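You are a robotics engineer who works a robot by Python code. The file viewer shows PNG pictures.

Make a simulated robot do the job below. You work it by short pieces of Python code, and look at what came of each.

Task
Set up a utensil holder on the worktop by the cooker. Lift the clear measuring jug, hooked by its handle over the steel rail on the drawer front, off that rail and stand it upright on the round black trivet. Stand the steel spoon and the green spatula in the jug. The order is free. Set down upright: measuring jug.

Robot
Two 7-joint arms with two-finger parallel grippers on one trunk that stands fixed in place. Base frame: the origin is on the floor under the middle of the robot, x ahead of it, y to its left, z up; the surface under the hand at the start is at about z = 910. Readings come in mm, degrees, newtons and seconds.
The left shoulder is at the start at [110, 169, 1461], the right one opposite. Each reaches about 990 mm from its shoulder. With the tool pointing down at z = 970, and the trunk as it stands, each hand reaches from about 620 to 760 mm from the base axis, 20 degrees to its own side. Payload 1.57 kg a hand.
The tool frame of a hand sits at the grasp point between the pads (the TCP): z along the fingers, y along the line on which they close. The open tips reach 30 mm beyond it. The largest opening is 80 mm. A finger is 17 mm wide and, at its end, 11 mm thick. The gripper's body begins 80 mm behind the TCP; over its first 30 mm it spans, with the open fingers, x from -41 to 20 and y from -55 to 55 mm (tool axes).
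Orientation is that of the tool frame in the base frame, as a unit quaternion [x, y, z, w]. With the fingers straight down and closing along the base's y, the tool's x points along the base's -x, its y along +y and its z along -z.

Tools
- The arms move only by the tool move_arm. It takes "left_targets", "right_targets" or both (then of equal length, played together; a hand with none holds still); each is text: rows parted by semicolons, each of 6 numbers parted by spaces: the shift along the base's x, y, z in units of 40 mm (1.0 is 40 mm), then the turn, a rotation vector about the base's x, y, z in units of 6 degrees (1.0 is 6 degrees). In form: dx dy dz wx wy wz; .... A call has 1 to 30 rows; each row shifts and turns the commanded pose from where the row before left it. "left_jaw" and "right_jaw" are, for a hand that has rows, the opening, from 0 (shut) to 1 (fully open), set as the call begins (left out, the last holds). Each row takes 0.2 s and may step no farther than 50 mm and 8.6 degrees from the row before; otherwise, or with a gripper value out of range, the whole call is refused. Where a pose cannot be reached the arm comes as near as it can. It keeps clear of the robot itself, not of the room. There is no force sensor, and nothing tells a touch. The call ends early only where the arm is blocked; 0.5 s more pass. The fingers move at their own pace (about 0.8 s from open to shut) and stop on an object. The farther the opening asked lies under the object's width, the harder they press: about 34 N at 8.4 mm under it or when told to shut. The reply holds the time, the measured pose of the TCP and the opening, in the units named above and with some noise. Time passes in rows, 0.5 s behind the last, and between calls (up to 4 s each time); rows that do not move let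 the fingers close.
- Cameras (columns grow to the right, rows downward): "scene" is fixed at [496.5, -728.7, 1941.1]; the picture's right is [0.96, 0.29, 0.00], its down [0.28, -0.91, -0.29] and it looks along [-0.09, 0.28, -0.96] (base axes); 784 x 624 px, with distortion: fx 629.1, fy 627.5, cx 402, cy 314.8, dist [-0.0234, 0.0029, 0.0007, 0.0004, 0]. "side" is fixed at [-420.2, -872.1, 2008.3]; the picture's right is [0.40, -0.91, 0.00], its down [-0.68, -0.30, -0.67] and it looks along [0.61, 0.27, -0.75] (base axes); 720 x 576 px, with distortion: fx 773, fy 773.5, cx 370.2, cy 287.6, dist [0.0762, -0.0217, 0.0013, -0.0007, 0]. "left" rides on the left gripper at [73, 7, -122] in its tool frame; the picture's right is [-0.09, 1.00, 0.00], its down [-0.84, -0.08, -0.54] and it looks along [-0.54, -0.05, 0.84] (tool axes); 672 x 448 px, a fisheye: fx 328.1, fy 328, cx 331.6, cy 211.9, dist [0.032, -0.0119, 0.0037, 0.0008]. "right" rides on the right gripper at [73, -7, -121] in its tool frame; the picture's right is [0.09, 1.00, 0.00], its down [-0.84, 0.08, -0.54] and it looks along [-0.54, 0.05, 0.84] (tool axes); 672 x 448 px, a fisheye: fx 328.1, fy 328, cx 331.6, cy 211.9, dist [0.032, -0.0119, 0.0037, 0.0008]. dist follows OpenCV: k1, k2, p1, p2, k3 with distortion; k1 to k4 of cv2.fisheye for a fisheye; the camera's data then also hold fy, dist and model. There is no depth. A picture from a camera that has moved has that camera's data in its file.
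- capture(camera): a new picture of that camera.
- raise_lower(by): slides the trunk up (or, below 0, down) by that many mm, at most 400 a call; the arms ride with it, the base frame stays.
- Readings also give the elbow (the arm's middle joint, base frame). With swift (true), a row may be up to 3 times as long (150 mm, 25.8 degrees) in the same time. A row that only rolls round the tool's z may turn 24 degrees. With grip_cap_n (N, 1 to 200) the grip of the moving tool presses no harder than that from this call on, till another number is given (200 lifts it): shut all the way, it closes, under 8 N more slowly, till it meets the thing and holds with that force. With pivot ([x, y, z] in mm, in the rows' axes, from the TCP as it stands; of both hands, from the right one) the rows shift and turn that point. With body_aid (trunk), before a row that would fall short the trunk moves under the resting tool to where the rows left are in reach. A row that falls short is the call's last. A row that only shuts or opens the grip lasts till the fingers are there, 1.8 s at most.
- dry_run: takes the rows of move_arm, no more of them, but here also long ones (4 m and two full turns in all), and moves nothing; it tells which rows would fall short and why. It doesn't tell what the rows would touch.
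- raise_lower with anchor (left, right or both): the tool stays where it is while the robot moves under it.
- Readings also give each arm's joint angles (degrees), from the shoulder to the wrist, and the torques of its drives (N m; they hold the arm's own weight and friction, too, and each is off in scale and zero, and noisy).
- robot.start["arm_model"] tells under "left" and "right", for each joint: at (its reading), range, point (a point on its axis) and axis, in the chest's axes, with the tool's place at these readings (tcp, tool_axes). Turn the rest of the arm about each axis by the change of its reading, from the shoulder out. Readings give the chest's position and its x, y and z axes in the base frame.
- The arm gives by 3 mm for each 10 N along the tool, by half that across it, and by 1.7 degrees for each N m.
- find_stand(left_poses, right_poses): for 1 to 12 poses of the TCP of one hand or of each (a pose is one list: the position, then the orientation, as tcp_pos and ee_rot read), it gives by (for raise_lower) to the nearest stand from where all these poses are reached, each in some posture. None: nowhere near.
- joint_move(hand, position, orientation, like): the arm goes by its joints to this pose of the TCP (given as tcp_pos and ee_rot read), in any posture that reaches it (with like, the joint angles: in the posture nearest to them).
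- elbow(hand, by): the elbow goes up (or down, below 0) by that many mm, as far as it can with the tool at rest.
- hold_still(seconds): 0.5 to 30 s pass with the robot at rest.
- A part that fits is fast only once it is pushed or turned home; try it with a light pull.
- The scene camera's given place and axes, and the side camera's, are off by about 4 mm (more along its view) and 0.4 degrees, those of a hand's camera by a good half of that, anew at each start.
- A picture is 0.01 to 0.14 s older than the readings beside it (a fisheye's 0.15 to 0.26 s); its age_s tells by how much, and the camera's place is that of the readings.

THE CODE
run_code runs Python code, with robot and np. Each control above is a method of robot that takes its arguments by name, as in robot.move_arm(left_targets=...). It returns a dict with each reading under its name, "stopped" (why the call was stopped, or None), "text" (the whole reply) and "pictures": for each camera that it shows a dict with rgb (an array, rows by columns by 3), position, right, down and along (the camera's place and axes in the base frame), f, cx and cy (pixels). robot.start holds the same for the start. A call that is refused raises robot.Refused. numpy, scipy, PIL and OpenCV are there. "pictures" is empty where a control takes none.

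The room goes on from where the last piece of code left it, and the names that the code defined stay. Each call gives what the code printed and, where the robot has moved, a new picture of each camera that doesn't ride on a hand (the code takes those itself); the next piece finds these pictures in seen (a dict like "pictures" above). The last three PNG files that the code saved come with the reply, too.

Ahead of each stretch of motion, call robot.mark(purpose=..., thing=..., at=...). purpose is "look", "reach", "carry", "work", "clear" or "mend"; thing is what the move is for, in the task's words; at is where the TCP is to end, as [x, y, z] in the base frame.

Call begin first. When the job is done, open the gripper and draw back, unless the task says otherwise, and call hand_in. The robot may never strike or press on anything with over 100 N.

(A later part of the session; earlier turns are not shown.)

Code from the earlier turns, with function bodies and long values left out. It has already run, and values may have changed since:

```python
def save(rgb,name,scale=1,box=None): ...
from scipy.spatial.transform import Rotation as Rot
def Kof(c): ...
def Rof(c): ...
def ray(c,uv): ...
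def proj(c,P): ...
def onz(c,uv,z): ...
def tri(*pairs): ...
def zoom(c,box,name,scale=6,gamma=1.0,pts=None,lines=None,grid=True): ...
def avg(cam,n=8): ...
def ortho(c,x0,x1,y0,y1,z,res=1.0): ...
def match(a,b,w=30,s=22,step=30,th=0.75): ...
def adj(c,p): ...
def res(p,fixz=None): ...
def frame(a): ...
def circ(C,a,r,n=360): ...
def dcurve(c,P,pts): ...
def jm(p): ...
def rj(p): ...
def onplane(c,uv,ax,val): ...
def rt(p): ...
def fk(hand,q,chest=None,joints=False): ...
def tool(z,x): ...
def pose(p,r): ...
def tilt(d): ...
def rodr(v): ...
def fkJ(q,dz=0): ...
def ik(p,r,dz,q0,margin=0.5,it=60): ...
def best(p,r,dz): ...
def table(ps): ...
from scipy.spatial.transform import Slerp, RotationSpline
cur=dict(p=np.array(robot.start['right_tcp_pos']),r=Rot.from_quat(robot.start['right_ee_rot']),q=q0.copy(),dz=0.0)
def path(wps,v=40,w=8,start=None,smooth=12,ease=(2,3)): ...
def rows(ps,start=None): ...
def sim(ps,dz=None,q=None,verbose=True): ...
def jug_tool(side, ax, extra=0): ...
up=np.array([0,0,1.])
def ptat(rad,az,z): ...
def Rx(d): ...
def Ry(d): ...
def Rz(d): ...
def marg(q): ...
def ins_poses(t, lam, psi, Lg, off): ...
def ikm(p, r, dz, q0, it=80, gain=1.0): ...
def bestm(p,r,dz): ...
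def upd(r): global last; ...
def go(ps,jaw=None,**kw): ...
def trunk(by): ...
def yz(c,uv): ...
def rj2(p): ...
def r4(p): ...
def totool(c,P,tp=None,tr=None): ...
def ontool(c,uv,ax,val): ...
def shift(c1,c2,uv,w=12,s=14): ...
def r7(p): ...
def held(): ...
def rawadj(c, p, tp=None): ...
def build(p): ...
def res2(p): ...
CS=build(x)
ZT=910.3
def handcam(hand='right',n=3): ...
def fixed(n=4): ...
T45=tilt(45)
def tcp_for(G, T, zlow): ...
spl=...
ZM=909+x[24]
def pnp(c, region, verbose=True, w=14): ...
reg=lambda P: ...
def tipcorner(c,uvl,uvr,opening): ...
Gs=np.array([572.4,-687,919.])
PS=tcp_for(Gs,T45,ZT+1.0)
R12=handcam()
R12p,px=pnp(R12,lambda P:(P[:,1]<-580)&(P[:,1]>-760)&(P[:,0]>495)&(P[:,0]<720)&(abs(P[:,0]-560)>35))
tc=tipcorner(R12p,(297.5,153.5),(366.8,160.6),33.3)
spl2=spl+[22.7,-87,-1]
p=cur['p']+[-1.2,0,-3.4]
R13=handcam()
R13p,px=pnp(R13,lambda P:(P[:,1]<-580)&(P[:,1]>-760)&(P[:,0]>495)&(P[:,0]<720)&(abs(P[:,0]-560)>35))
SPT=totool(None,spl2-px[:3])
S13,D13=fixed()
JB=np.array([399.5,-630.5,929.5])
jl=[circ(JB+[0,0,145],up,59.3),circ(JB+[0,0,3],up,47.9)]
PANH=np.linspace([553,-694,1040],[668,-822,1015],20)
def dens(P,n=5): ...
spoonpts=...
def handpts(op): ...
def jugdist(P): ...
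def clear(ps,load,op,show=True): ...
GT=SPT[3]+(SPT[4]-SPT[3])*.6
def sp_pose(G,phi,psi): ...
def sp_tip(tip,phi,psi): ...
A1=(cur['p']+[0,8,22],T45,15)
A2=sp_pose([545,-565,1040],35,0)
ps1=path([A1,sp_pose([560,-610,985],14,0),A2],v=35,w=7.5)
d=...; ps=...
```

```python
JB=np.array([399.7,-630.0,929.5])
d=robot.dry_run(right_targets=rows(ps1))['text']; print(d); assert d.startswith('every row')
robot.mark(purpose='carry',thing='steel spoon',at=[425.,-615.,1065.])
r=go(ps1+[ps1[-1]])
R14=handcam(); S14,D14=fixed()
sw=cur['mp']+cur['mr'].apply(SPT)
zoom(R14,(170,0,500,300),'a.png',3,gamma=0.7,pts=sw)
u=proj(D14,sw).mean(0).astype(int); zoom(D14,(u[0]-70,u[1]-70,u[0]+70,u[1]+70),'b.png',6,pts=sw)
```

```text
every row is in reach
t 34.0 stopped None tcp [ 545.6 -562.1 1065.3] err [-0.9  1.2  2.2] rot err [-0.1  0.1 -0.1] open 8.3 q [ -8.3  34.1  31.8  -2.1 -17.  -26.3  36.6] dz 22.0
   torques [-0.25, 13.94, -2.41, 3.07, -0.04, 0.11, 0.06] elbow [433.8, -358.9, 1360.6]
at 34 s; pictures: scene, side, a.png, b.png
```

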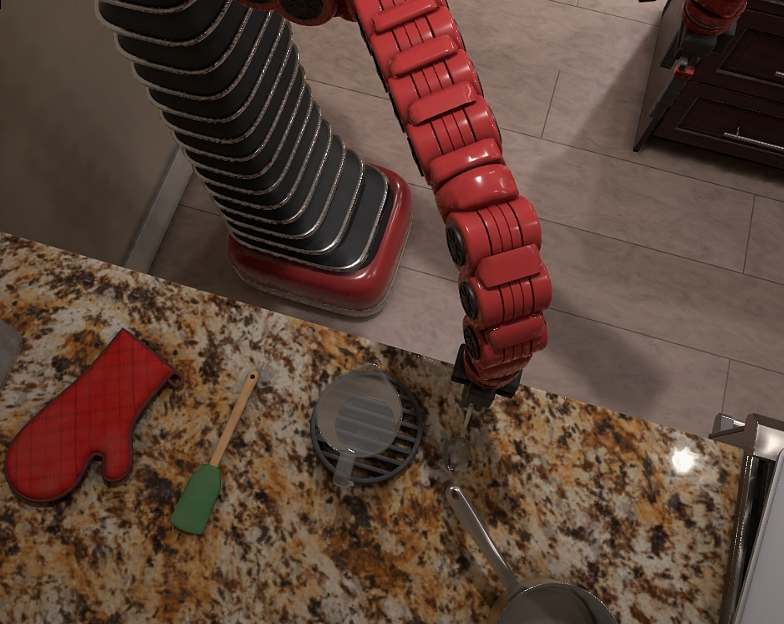

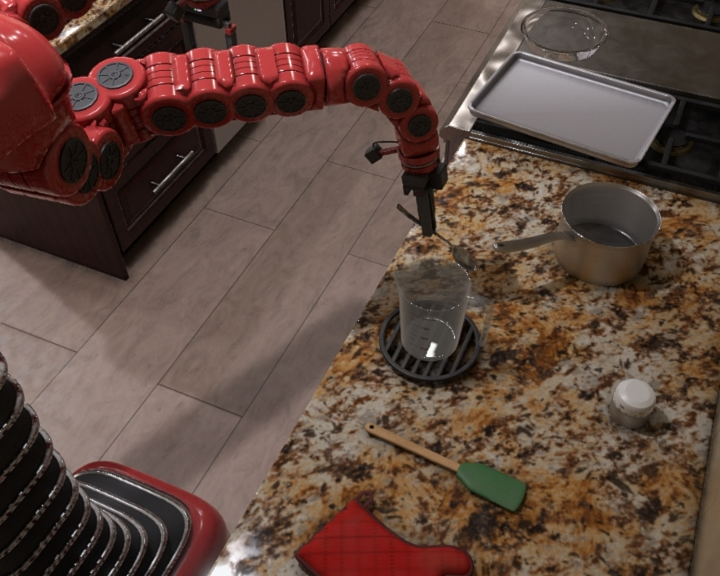

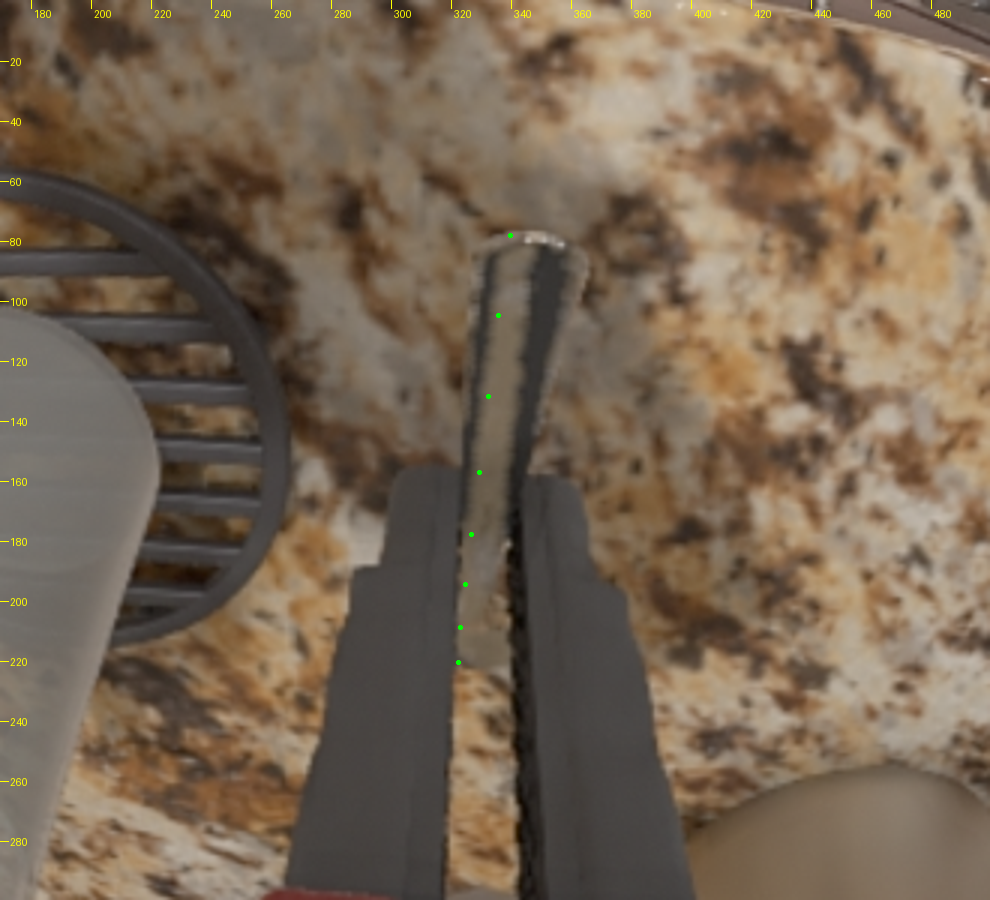

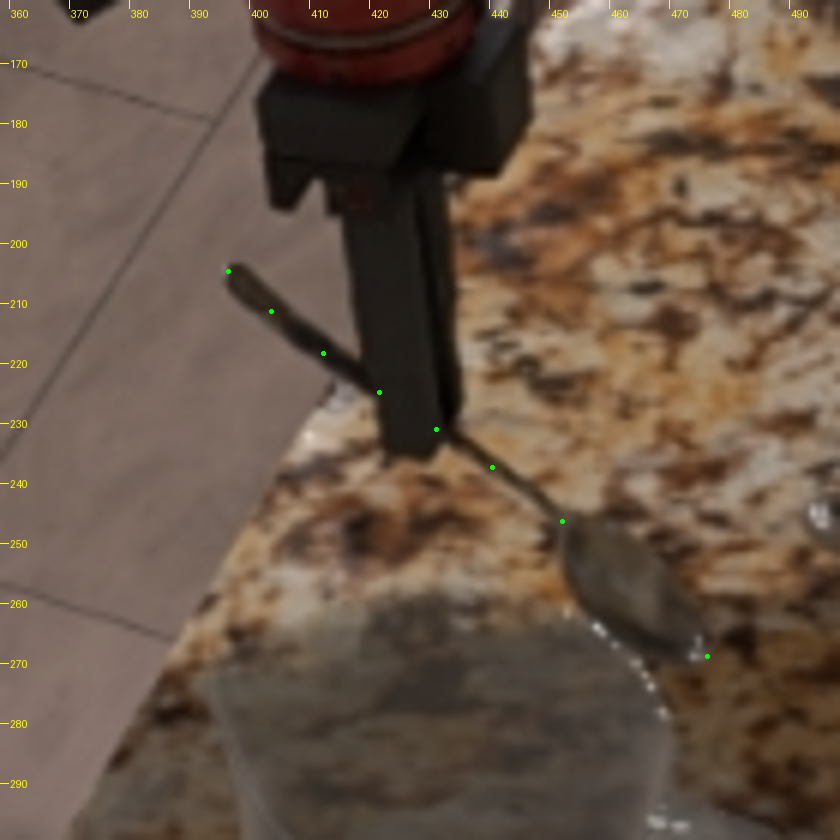

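```python
SPT[:,1]=0
psi=-75; d=Rz(psi).apply([0,1,0]); FLOOR=JB[2]+3-0.6
tipw=np.r_[JB[:2]+d[:2]*6,FLOOR+1.5]
END=sp_tip(tipw,78,psi)
w=[sp_pose([520,-548,1165],60,psi*.45),sp_tip(np.r_[JB[:2]+d[:2]*42+[0,18],1100],78,psi*.85),sp_tip(np.r_[JB[:2]+d[:2]*6,1088],78,psi)+(25,),sp_tip(tipw+[0,0,18],78,psi)+(30,),END+(8,)]
ps2=path(w,v=38,w=8,smooth=11)
clear(ps2,spoonpts,8)
print(len(ps2),robot.dry_run(right_targets=rows(ps2))['text'])
clear([END],spoonpts,22)
```

```text
tcp | jug: hand load | pan: hand load | table: hand load
   545   -563   1071     78     69    106     55    129     70
   540   -562   1091     76     58    110     50    150     84
   534   -560   1115     76     47    118     53    174    100
   528   -559   1138     81     39    130     63    197    117
   523   -557   1162     92     32    145     79    220    135
   516   -558   1183    104     28    159     95    241    151
   503   -564   1196    108     22    166    106    255    161
   488   -573   1207    111     12    172    115    265    169
   474   -582   1217    116     11    179    125    276    177
   459   -592   1227    122     20    187    134    286    185
   442   -604   1228    122     29    190    141    288    186
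   426   -618   1220    116     43    187    146    280    178
   419   -625   1200     97     38    174    144    260    157
   418   -625   1171     70     32    154    137    231    129
   418   -625   1141     44     30    136    134    201     99
   418   -625   1111     19     28    122    136    171     69
   418   -625   1087     11     19    115    132    146     44
   418   -625   1075     10     15    113    129    135     33
   418   -625   1068      9     12    112    128    128     26
   418   -625   1065      9     11    112    127    125     23
20 right hand would fall short: row 8, 9, 10 (row 8: joint 2, 6 at its end (1 is at the shoulder); short by 5.0 mm and 1.0 degrees; another posture of the arm reaches the last pose; with body_aid the robot looks for a place from which the rows are in reach)
tcp | jug: hand load | pan: hand load | table: hand load
   418   -625   1065      7     11    107    127    125     23
at 34 s; pictures: scene, side
```

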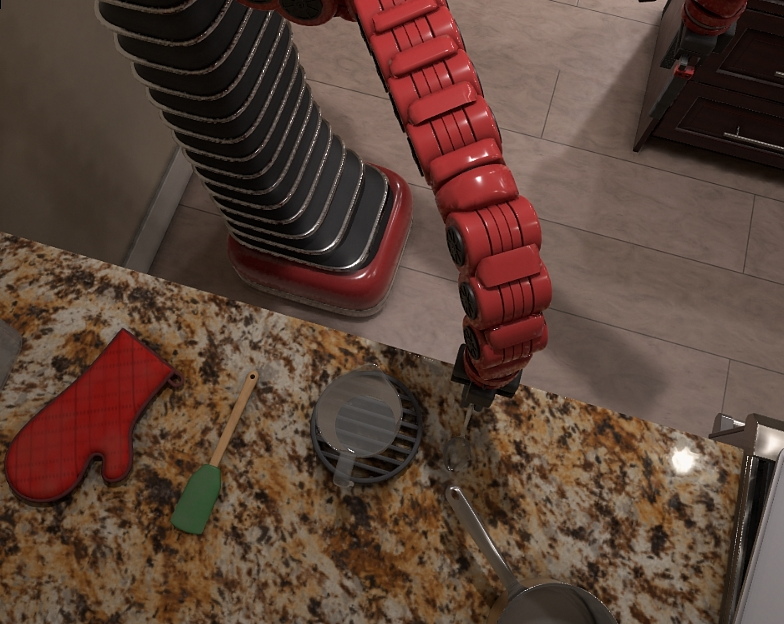

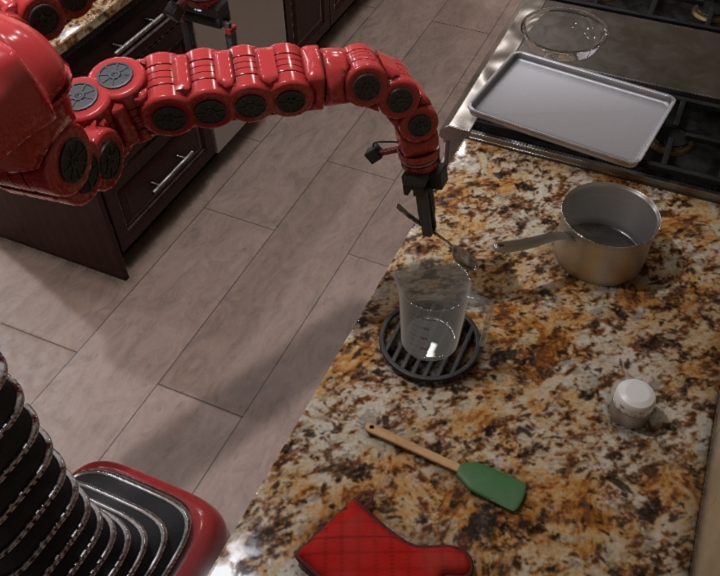

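```python
def mk(g1,ph1,f1,ph2,f2,off2,z2,dzu=0):
    w=[sp_pose(g1,ph1,psi*f1),sp_tip(np.r_[JB[:2]+off2,z2],ph2,psi*f2),sp_tip(np.r_[JB[:2]+d[:2]*6,1080],76,psi)+(25,),sp_tip(tipw+[0,0,18],78,psi)+(30,),END+(8,)]
    return path(w,v=38,w=8,smooth=11)
for args in [([535,-545,1150],48,.45,64,.85,[50,10],1102),([535,-540,1150],45,.4,60,.8,[55,15],1102),([545,-550,1155],50,.5,66,.9,[55,5],1102),([530,-535,1150],45,.35,58,.8,[50,20],1104)]:
    ps=mk(*args); c=clear(ps,spoonpts,8,show=False)
    print(args,len(ps),c[:-5,3:7].min(0).round(0),robot.dry_run(right_targets=rows(ps))['text'][:120])
    # margin test: the same 12 mm higher
    ps=[(p+[0,0,12*min(1,i/4)],r) for i,(p,r) in enumerate(ps)]
    print('    +12:',robot.dry_run(right_targets=rows(ps))['text'][:120])
```

```text
([535, -545, 1150], 48, 0.45, 64, 0.85, [50, 10], 1102) 20 [ 42.  12. 106.  47.] right hand would fall short: row 12, 13, 14, 15, 16, 17, 18 (row 12: joint 2, 3, 6 at its end (1 is at the shoulder); sh
    +12: right hand would fall short: row 10, 13, 14, 15, 16, 17, 18 (row 10: joint 2, 6 at its end (1 is at the shoulder); short
([535, -540, 1150], 45, 0.4, 60, 0.8, [55, 15], 1102) 20 [ 42.  16. 107.  46.] right hand would fall short: row 12, 13, 14, 15, 16, 17 (row 12: joint 2, 3, 6 at its end (1 is at the shoulder); short 
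    +12: right hand would fall short: row 10, 13, 14, 15, 16, 17, 18 (row 10: joint 2, 6 at its end (1 is at the shoulder); short
([545, -550, 1155], 50, 0.5, 66, 0.9, [55, 5], 1102) 21 [ 39.  16. 106.  46.] right hand would fall short: row 13, 14, 15, 16, 17, 18, 19 (row 13: joint 2, 3, 6 at its end (1 is at the shoulder); sh
    +12: right hand would fall short: row 12, 14, 15, 16, 17, 18, 19 (row 12: joint 2, 6 at its end (1 is at the shoulder); short
([530, -535, 1150], 45, 0.35, 58, 0.8, [50, 20], 1104) 20 [ 42.  15. 107.  48.] right hand would fall short: row 12, 13, 14, 15, 16, 17, 18 (row 12: joint 2, 3, 6 at its end (1 is at the shoulder); sh
    +12: right hand would fall short: row 9, 12, 13, 14, 15, 16, 17, 18 (row 9: joint 2, 6 at its end (1 is at the shoulder); sho
at 34 s; pictures: scene, side
```

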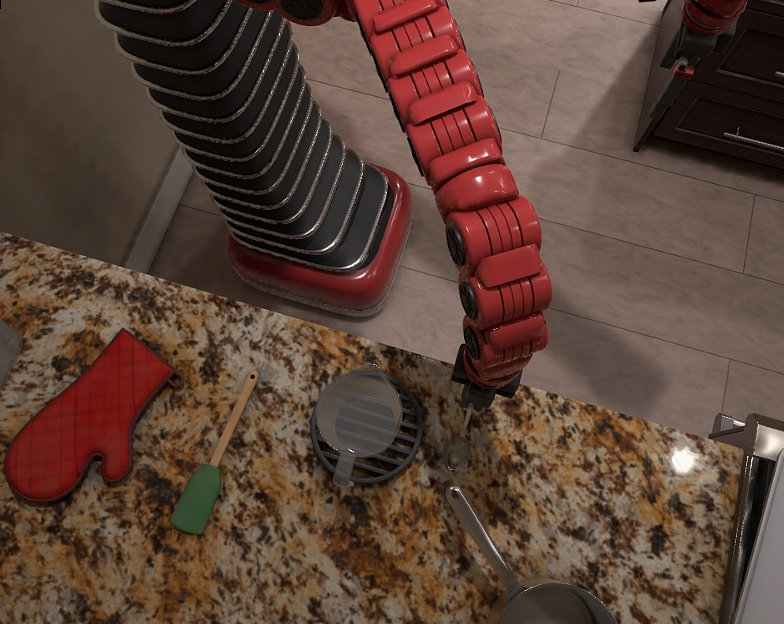

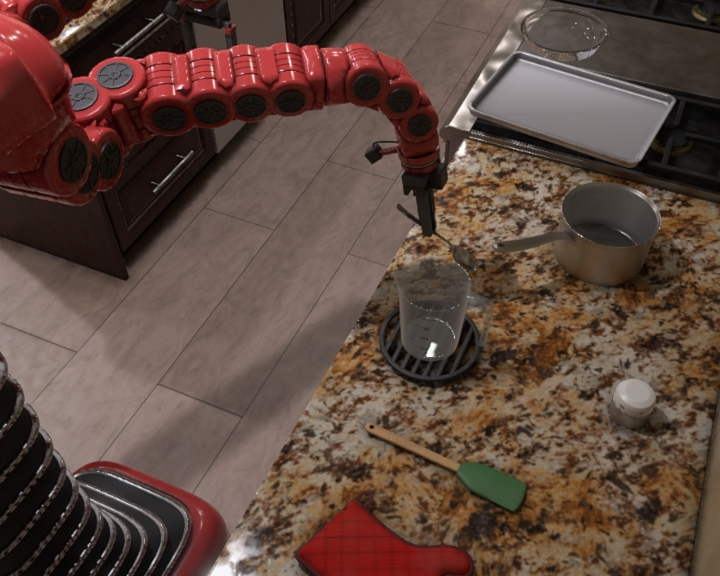

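```python
print('tip now',(cur['mp']+cur['mr'].apply(SPT[-1])).round(1))
DZ=70; o=np.array([0,0,DZ])
st=(cur['p']+o,cur['r'])
clear([(cur['p']+[0,0,z],cur['r']) for z in(30,50,70)],spoonpts,8)
def mk2(psi,g1,ph1,f1,ph2,f2,off2,z2,extra=0):
    d=Rz(psi).apply([0,1,0]); tipw=np.r_[JB[:2]+d[:2]*6,FLOOR+1.5]
    w=[sp_pose(g1,ph1,psi*f1),sp_tip(np.r_[JB[:2]+off2,z2+extra],ph2,psi*f2),sp_tip(np.r_[JB[:2]+d[:2]*6,1080+extra],77,psi)+(25,),sp_tip(tipw+[0,0,18],78,psi)+(30,),sp_tip(tipw,78,psi)+(8,)]
    return path(w,v=38,w=8,smooth=11,start=st)
for psi in(-60,-68,-75):
  for args in [([530,-555,1170],50,.35,70,.8,[45,12],1106),([530,-560,1175],56,.35,76,.8,[45,12],1106)]:
    for ex in(0,25):
        ps=mk2(psi,*args,extra=ex); c=clear(ps,spoonpts,8,show=False)
        print(psi,args[1],ex,len(ps),c[:-5,3:7].min(0).round(0),robot.dry_run(right_targets=rows(ps,start=st))['text'][:130])
```

```text
tip now [ 545.3 -662.2  978.1]
tcp | jug: hand load | pan: hand load | table: hand load
   547   -563   1093     82     72    108     34    152     95
   547   -563   1113     83     70    114     22    172    115
   547   -563   1133     88     69    122     20    192    135
-60 50 0 18 [ 43.  22. 125.  24.] every row is in reach
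-60 50 25 19 [ 42.  30. 125.  24.] every row is in reach
-60 56 0 19 [ 37.  21. 125.  23.] every row is in reach
-60 56 25 19 [ 43.  30. 125.  24.] every row is in reach
-68 50 0 19 [ 41.  19. 125.  24.] right hand would fall short: row 12 (row 12: joint 2, 3 at its end (1 is at the shoulder); short by 23.0 mm and 3.0 degrees; anoth
-68 50 25 20 [ 40.  29. 125.  24.] right hand would fall short: row 12 (row 12: joint 3, 6 at its end (1 is at the shoulder); short by 24.0 mm and 4.0 degrees; anoth
-68 56 0 19 [ 41.  20. 125.  23.] right hand would fall short: row 12 (row 12: joint 2, 3 at its end (1 is at the shoulder); short by 21.0 mm and 3.0 degrees; anoth
-68 56 25 20 [ 41.  29. 125.  23.] right hand would fall short: row 12 (row 12: joint 2, 3 at its end (1 is at the shoulder); short by 12.0 mm and 2.0 degrees; anoth
-75 50 0 20 [ 39.  19. 125.  23.] right hand would fall short: row 11, 12, 13, 14 (row 11: joint 3, 6 at its end (1 is at the shoulder); short by 7.0 mm and 2.0 deg
-75 50 25 21 [ 38.  29. 125.  23.] right hand would fall short: row 12, 13, 14, 15 (row 12: joint 3, 6 at its end (1 is at the shoulder); short by 24.0 mm and 6.0 de
-75 56 0 20 [ 39.  19. 124.  23.] right hand would fall short: row 12, 13 (row 12: joint 2, 3 at its end (1 is at the shoulder); short by 22.0 mm and 6.0 degrees; a
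-75 56 25 21 [ 38.  28. 124.  23.] right hand would fall short: row 12, 13 (row 12: joint 2, 3 at its end (1 is at the shoulder); short by 13.0 mm and 4.0 degrees; a
at 34 s; pictures: scene, side
```

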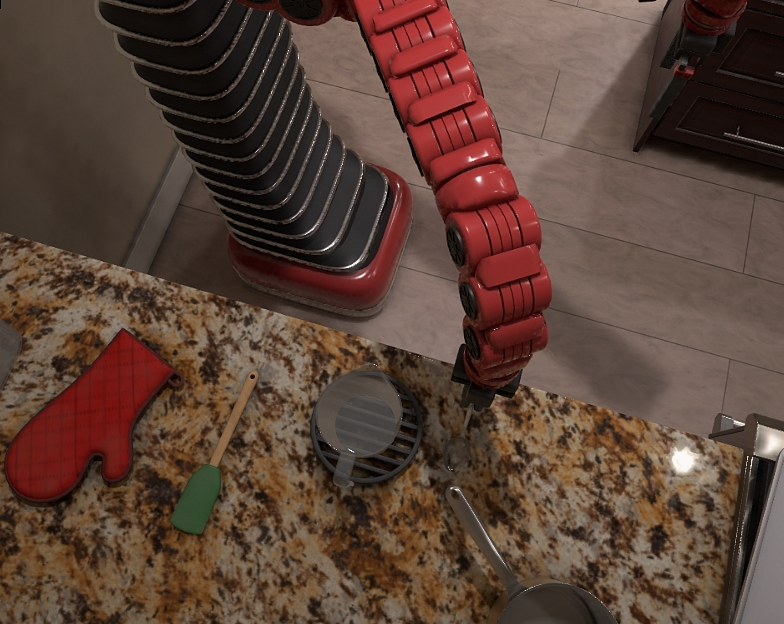

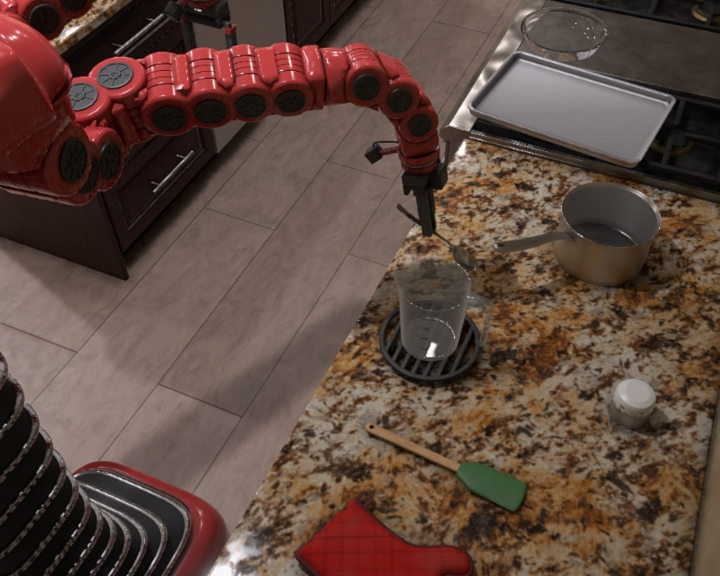

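```python
psi=-60; d=Rz(psi).apply([0,1,0])
ps=mk2(psi,[530,-555,1170],50,.35,70,.8,[45,12],1106)
robot.mark(purpose='carry',thing='steel spoon',at=[float(v) for v in ps[-1][0]])
r=trunk(70)
clear(ps,spoonpts,8)
dr=robot.dry_run(right_targets=rows(ps))['text']; print(dr); assert dr.startswith('every row')
r=go(ps+[ps[-1]])
R15=handcam(); S15,D15=fixed()
sw=cur['mp']+cur['mr'].apply(SPT); print(sw[-1])
jl=[circ(JB+[0,0,145],up,59.3),circ(JB+[0,0,3],up,47.9)]
zoom(R15,(100,0,570,448),'a.png',2.3,gamma=0.7,pts=sw,lines=jl)
zoom(D15,(365,215,505,395),'b.png',6,pts=sw,lines=jl)
```

```text
t 35.4 stopped None tcp [ 545.5 -560.9 1133. ] err [-1.   2.4 -0.1] rot err [-0.1  0.1 -0.2] open 8.3 q [ -8.2  34.2  31.8  -2.3 -17.2 -26.1  36.8] dz 91.9
   torques [-0.88, 14.19, -2.63, 3.12, -0.19, 0.15, 0.06] elbow [433.2, -358.7, 1430.8]
tcp | jug: hand load | pan: hand load | table: hand load
   545   -563   1139     88     64    125     24    198    139
   540   -562   1155     93     54    135     39    214    148
   535   -561   1174    102     45    148     59    233    160
   528   -562   1190    111     38    159     77    249    170
   516   -568   1202    114     31    165     91    261    176
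   501   -577   1212    116     22    170    102    271    181
   486   -586   1222    120     22    177    114    281    187
   471   -595   1230    125     28    184    126    289    192
   453   -604   1227    121     32    185    133    286    187
   432   -613   1218    112     40    183    140    277    176
   420   -619   1200     96     37    176    142    259    157
   418   -619   1171     70     32    158    136    231    129
   417   -620   1141     43     30    141    133    201     99
   417   -620   1111     19     28    128    135    171     69
   417   -620   1087     11     19    121    140    146     44
   417   -620   1075     10     15    119    138    135     33
   417   -620   1068      9     12    119    137    128     26
   417   -620   1065      9     11    119    137    125     23
every row is in reach
t 39.4 stopped None tcp [ 416.1 -619.9 1066.1] err [-0.4  0.4  0.7] rot err [0.3 0.2 0.1] open 8.2 q [ 32.3  31.3  27.8  -5.5  25.7 -29.1  57.4] dz 94.1
   torques [-1.04, 17.99, -1.06, 2.59, 1.03, -0.34, 0.05] elbow [267.0, -520.4, 1378.0]
[ 403.92939685 -625.8584543   934.07205478]
at 39 s; pictures: scene, side, a.png, b.png
```

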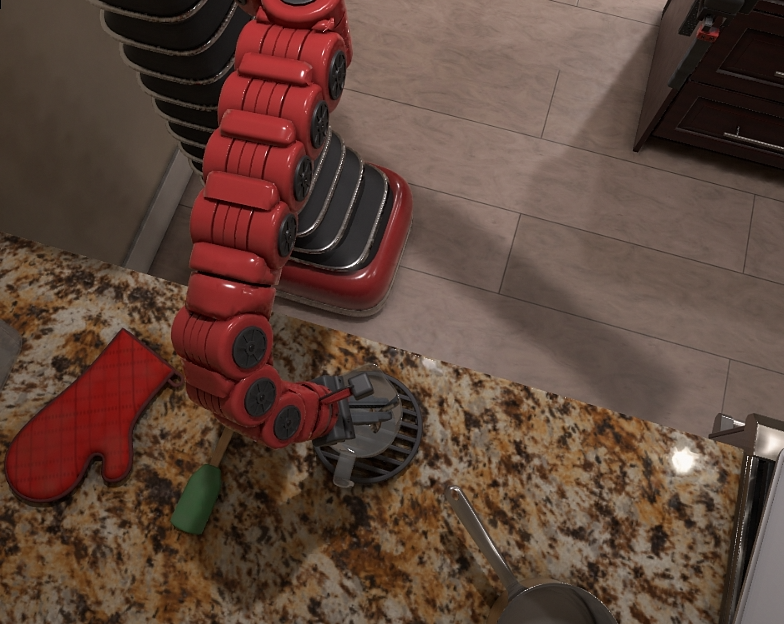

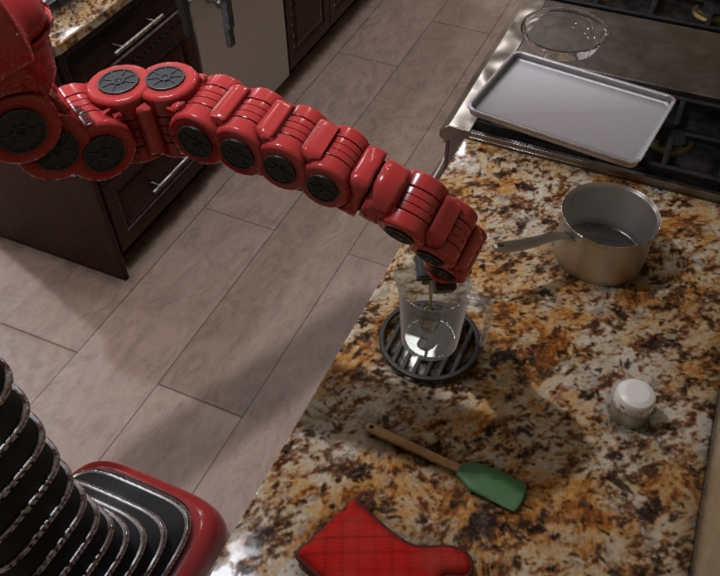

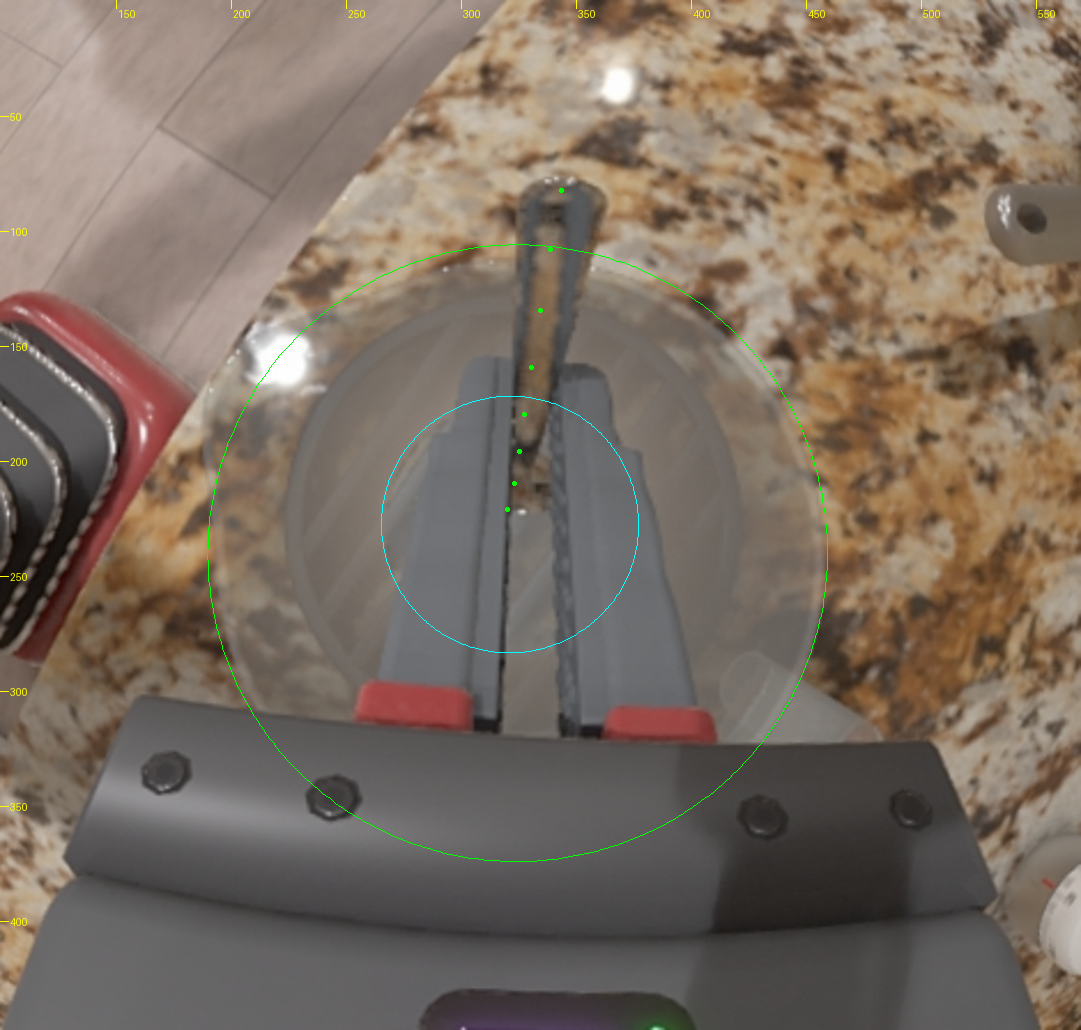

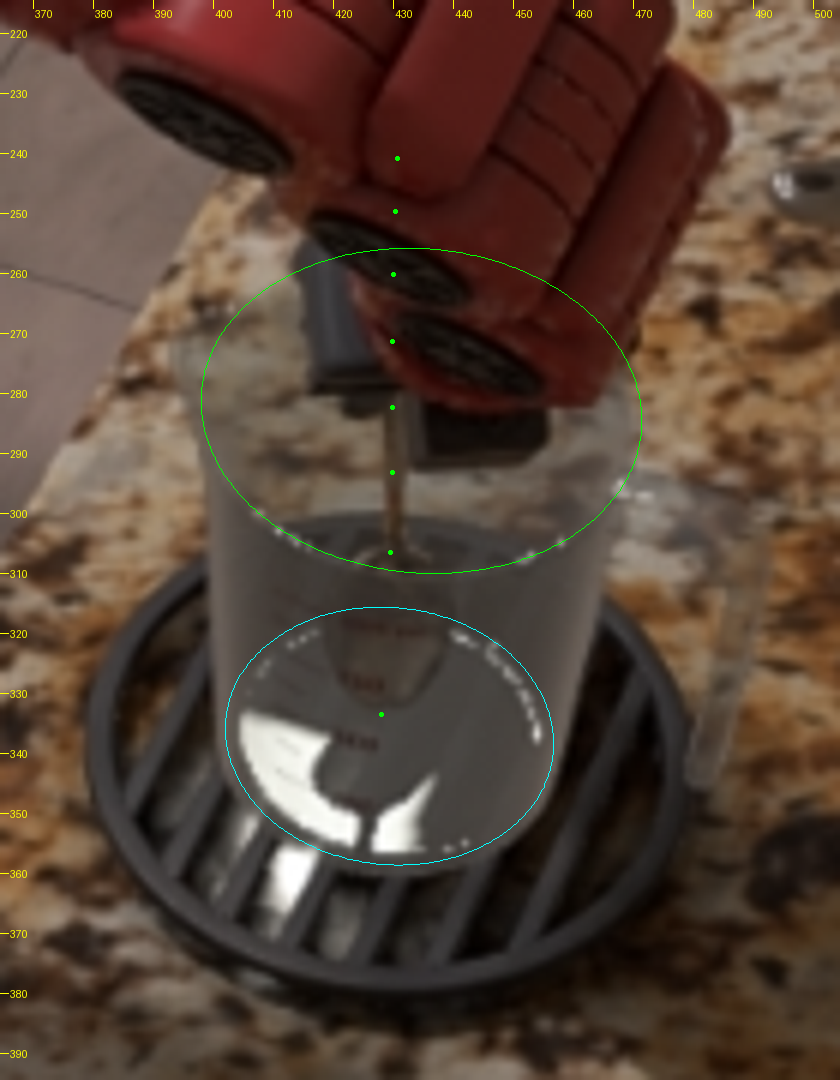

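```python
T=cur['r']; p=cur['p']+[0,0,-4.5]+d*1.5
r=go([(p,T)])
zt=T.apply([0,0,1])
p2=p-zt*75+[0,0,12]
ps=[(p,T)]*3+path([(p-zt*30,T,18),(p2,T,25)],smooth=10)
clear(ps,None,24)
dr=robot.dry_run(right_targets=rows(ps))['text']; print(dr); assert dr.startswith('every row')
robot.mark(purpose='clear',thing='steel spoon',at=[float(v) for v in p2])
r=go(ps,jaw=0.3)
R16=handcam(); S16,D16=fixed()
zoom(R16,(100,0,570,448),'a.png',2.3,gamma=0.7,lines=jl)
zoom(D16,(365,215,505,395),'b.png',6,lines=jl)
```

```text
t 40.1 stopped None tcp [ 418.3 -618.5 1064.7] err [0.5 1.  3.8] rot err [0.1 0.1 0.1] open 8.2 q [ 32.5  31.2  27.5  -5.5  26.1 -28.9  57.3] dz 94.2
   torques [0.26, 7.69, -0.68, -0.28, 0.43, 0.31, 0.11] elbow [267.5, -525.2, 1378.7]
tcp | jug: hand load | pan: hand load | table: hand load
   418   -620   1061      4      4    111    111    121    121
   418   -620   1061      4      4    111    111    121    121
   418   -620   1061      4      4    111    111    121    121
   415   -621   1065      7      7    112    112    125    125
   409   -625   1077     15     15    117    117    137    137
   401   -629   1093     23     23    125    125    152    152
   393   -634   1112     34     34    136    136    172    172
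   385   -638   1129     41     41    148    148    189    189
   382   -640   1136     44     44    152    152    196    196
every row is in reach
t 42.8 stopped None tcp [ 381.3 -639.4 1136.5] err [-1.2  0.6  0.7] rot err [0.2 0.2 0.2] open 23.7 q [ 31.   32.9  31.1  -2.6  20.2 -33.8  59. ] dz 94.7
   torques [-0.48, 14.72, -1.88, 2.31, 1.03, -0.19, 0.09] elbow [245.0, -521.0, 1415.7]
at 43 s; pictures: scene, side, a.png, b.png
```

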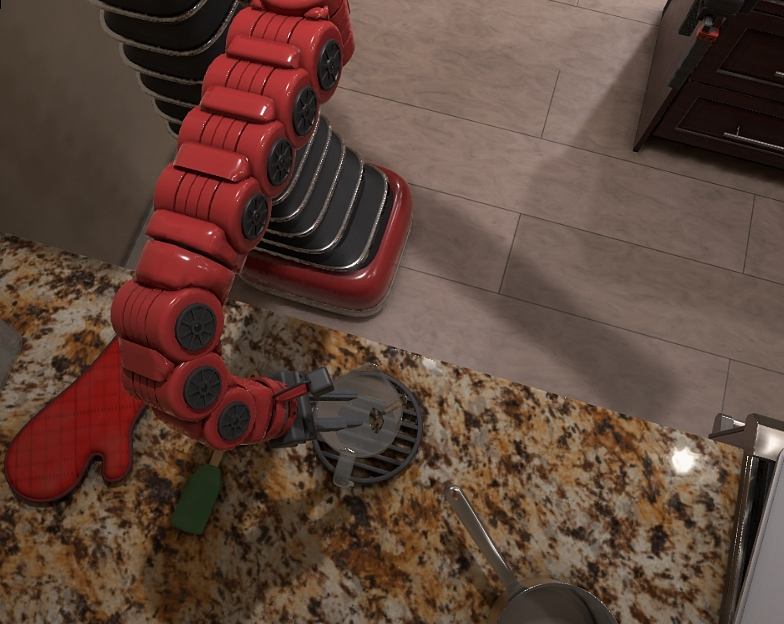

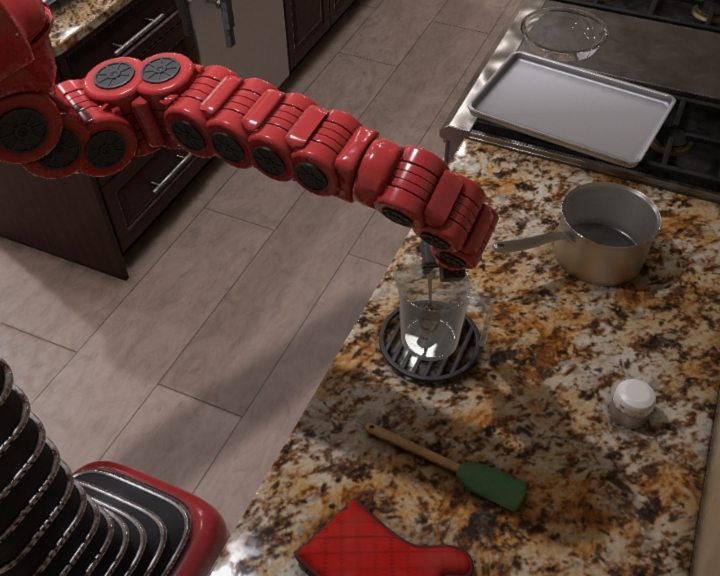

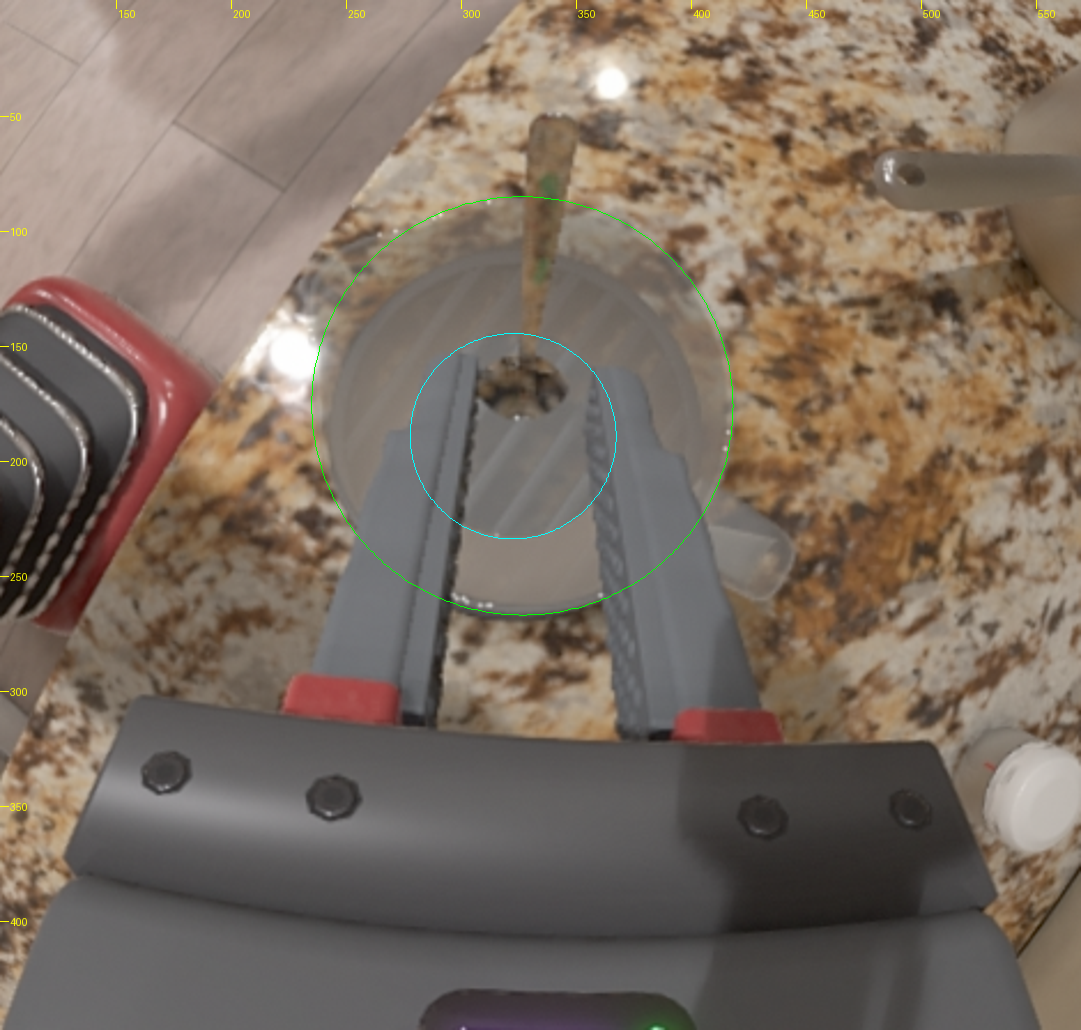

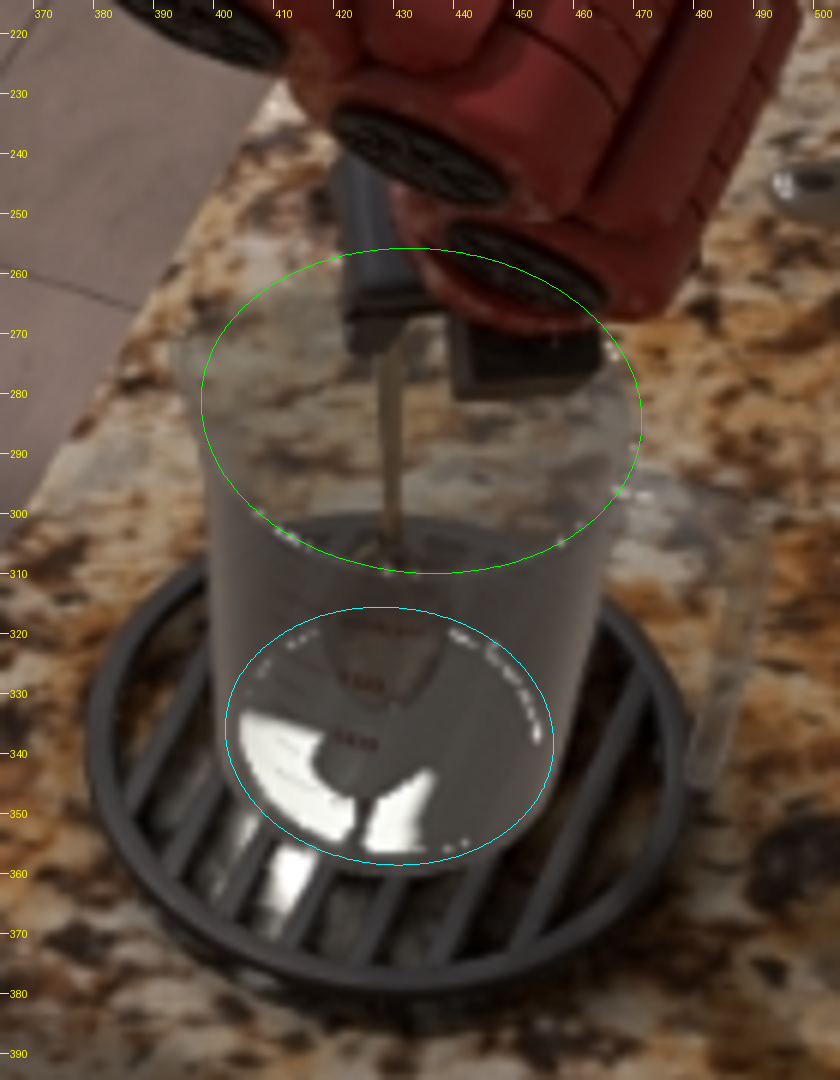

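```python
hole=tri((CS['S'],(251.8,376)),(CS['D'],(371,426.2)),(CS['R9'],(88.5,81)));print('hole',hole)
neck=tri((CS['S'],(213,465)),(CS['D'],(458,467.5)));print('neck',neck)
c1=tri((CS['S'],(170,520.5)),(CS['D'],(513,510.5)));c2=tri((CS['S'],(201,533)),(CS['D'],(525,484)));print(c1,c2)
zoom(S16,(160,360,280,545),'a.png',4,pts=[hole[0],neck[0],c1[0],c2[0]])
zoom(D16,(355,410,540,520),'b.png',5,pts=[hole[0],neck[0],c1[0],c2[0]])
print('spoon end',tri((R16,(340,49.5)),(S16,(403,397))), onz(R16,(324,181),935))
hd=neck[0]-hole[0]; yaw0=np.degrees(np.arctan2(hd[0],-hd[1])); print('yaw',yaw0)
```

```text
hole (array([ 197.4, -607.6,  923.1]), [array([0.1, 0.1]), array([0.1, 0.1]), array([-0.2, -0.2])])
neck (array([ 187.9, -758.9,  918.4]), [array([-0. ,  0.1]), array([-0.1, -0. ])])
(array([ 155.1, -856.7,  918. ]), [array([-0. ,  0.1]), array([-0.1, -0. ])]) (array([ 206.6, -860.6,  913.1]), [array([-0.1,  0.3]), array([-0.3, -0.1])])
spoon end (array([ 453.1, -599.3, 1120.8]), [array([0.8, 0.4]), array([ 0.1, -0.4])]) [ 407.07407451 -626.39398845  935.        ]
yaw -3.592837294204876
at 43 s; pictures: a.png, b.png
```

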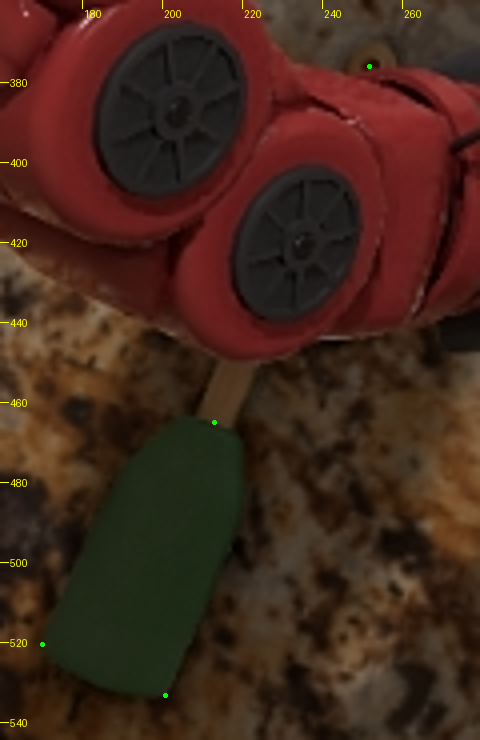

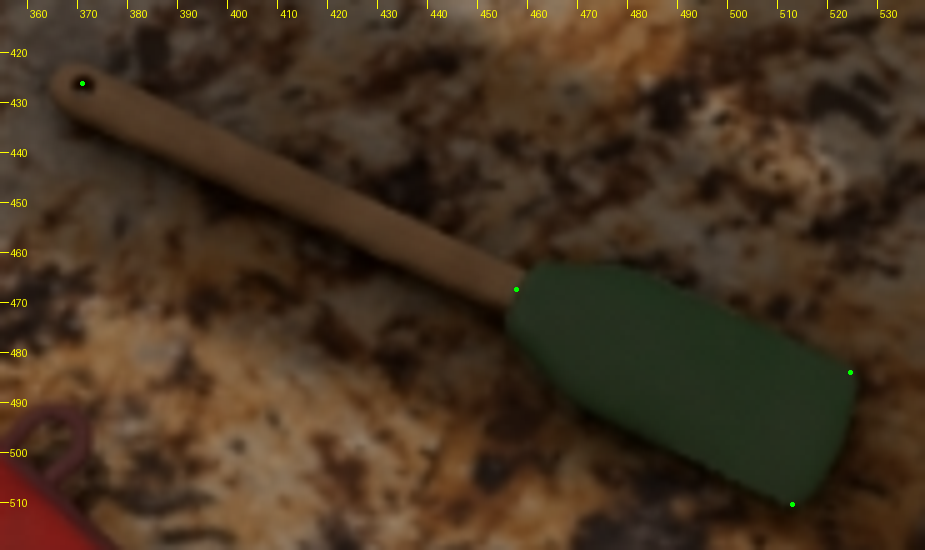

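```python
yaw0=-3.7; hv=Rz(yaw0).apply([0,-1,0])
def spat_model(t,gy=-695):
    Tg=Rz(yaw0)*tilt(t)
    G=hole[0]+hv*((gy-hole[0][1])/hv[1]); G[2]=918
    P=tcp_for(G,Tg,ZT+2.0)
    e0=hole[0]-hv*10; e0[2]=920; nk=neck[0].copy(); nk[2]=916.5; e1=e0+hv*266; e1[2]=913.5
    side=Rz(yaw0).apply([1,0,0])
    pts=[e0+(nk-e0)*f+side*s*9 for f in np.linspace(0,1,12) for s in(-1,1)]+[nk+(e1-nk)*f+side*s*w for f,w in((0,13),(.15,20),(.3,27),(.5,27),(.75,27),(.96,27),(1,13)) for s in(-1,0,1)]
    f=lambda X:Tg.inv().apply(np.array(X)-P)
    return dict(Tg=Tg,P=P,G=f(G),tip=f(e1),end=f(e0),pts=f(pts),t=t)
def st_pose(M,X,phi,psi,key='G'):
    r=Rz(psi)*Rx(phi)*tilt(M['t']); return (np.array(X,float)-r.apply(M[key]),r)
FL=934.5
for t in(30,45):
  M=spat_model(t)
  for psi,phi in((-75,102),(-90,102),(-105,102),(-60,90),(-75,90),(-45,80)):
    dd=Rz(psi).apply([0,1,0]); tipw=np.r_[JB[:2]-np.array([.866,.5])*16,FL]
    w=[(np.array([290,-650,1110.]),Slerp([0,1],Rot.concatenate([cur['r'],M['Tg']]))(0.4)),(M['P']+[0,15,45],M['Tg']),(M['P'],M['Tg']),(M['P']+[0,0,40],M['Tg']),
       st_pose(M,[230,-670,1120],40,psi*.35),st_pose(M,[290,-650,1255],78,psi*.75),st_pose(M,tipw+[-15,0,165],phi,psi,'tip'),st_pose(M,tipw,phi,psi,'tip')]
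    print(t,psi,phi,robot.dry_run(right_targets=rows(w))['text'][:170])
```

```text
30 -75 102 right hand would fall short: row 1, 2, 3, 4, 5, 7 (row 1: joint 2, 3 at its end (1 is at the shoulder); short by 41.0 mm and 14.0 degrees; another posture of the arm reac
30 -90 102 right hand would fall short: row 1, 2, 3, 4, 5, 6, 7, 8 (row 1: joint 2, 3 at its end (1 is at the shoulder); short by 41.0 mm and 14.0 degrees; another posture of the ar
30 -105 102 right hand would fall short: row 1, 2, 3, 4, 5, 6, 7, 8 (row 1: joint 2, 3 at its end (1 is at the shoulder); short by 41.0 mm and 14.0 degrees; another posture of the ar
30 -60 90 right hand would fall short: row 1, 2, 3, 4, 5, 6, 7, 8 (row 1: joint 2, 3 at its end (1 is at the shoulder); short by 41.0 mm and 14.0 degrees; the last pose is in reach
30 -75 90 right hand would fall short: row 1, 2, 3, 4, 5, 7, 8 (row 1: joint 2, 3 at its end (1 is at the shoulder); short by 41.0 mm and 14.0 degrees; another posture of the arm r
30 -45 80 right hand would fall short: row 1, 2, 3, 4, 5, 6, 7, 8 (row 1: joint 2, 3 at its end (1 is at the shoulder); short by 41.0 mm and 14.0 degrees; no clear posture reaches 
45 -75 102 right hand would fall short: row 1, 2, 3, 4, 5, 6, 7 (row 1: joint 2, 3 at its end (1 is at the shoulder); short by 59.0 mm and 23.0 degrees; another posture of the arm r
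45 -90 102 right hand would fall short: row 1, 2, 3, 4, 5, 6, 7, 8 (row 1: joint 2, 3 at its end (1 is at the shoulder); short by 59.0 mm and 23.0 degrees; another posture of the ar
45 -105 102 right hand would fall short: row 1, 2, 3, 4, 5, 6, 7, 8 (row 1: joint 2, 3 at its end (1 is at the shoulder); short by 59.0 mm and 23.0 degrees; another posture of the ar
45 -60 90 right hand would fall short: row 1, 2, 3, 4, 5, 6, 7 (row 1: joint 2, 3 at its end (1 is at the shoulder); short by 59.0 mm and 23.0 degrees; another posture of the arm r
45 -75 90 right hand would fall short: row 1, 2, 3, 4, 5, 6, 7, 8 (row 1: joint 2, 3 at its end (1 is at the shoulder); short by 59.0 mm and 23.0 degrees; another posture of the ar
45 -45 80 right hand would fall short: row 1, 2, 3, 4, 5, 6, 7 (row 1: joint 2, 3 at its end (1 is at the shoulder); short by 59.0 mm and 23.0 degrees; another posture of the arm r
at 43 s; pictures: scene, side
```

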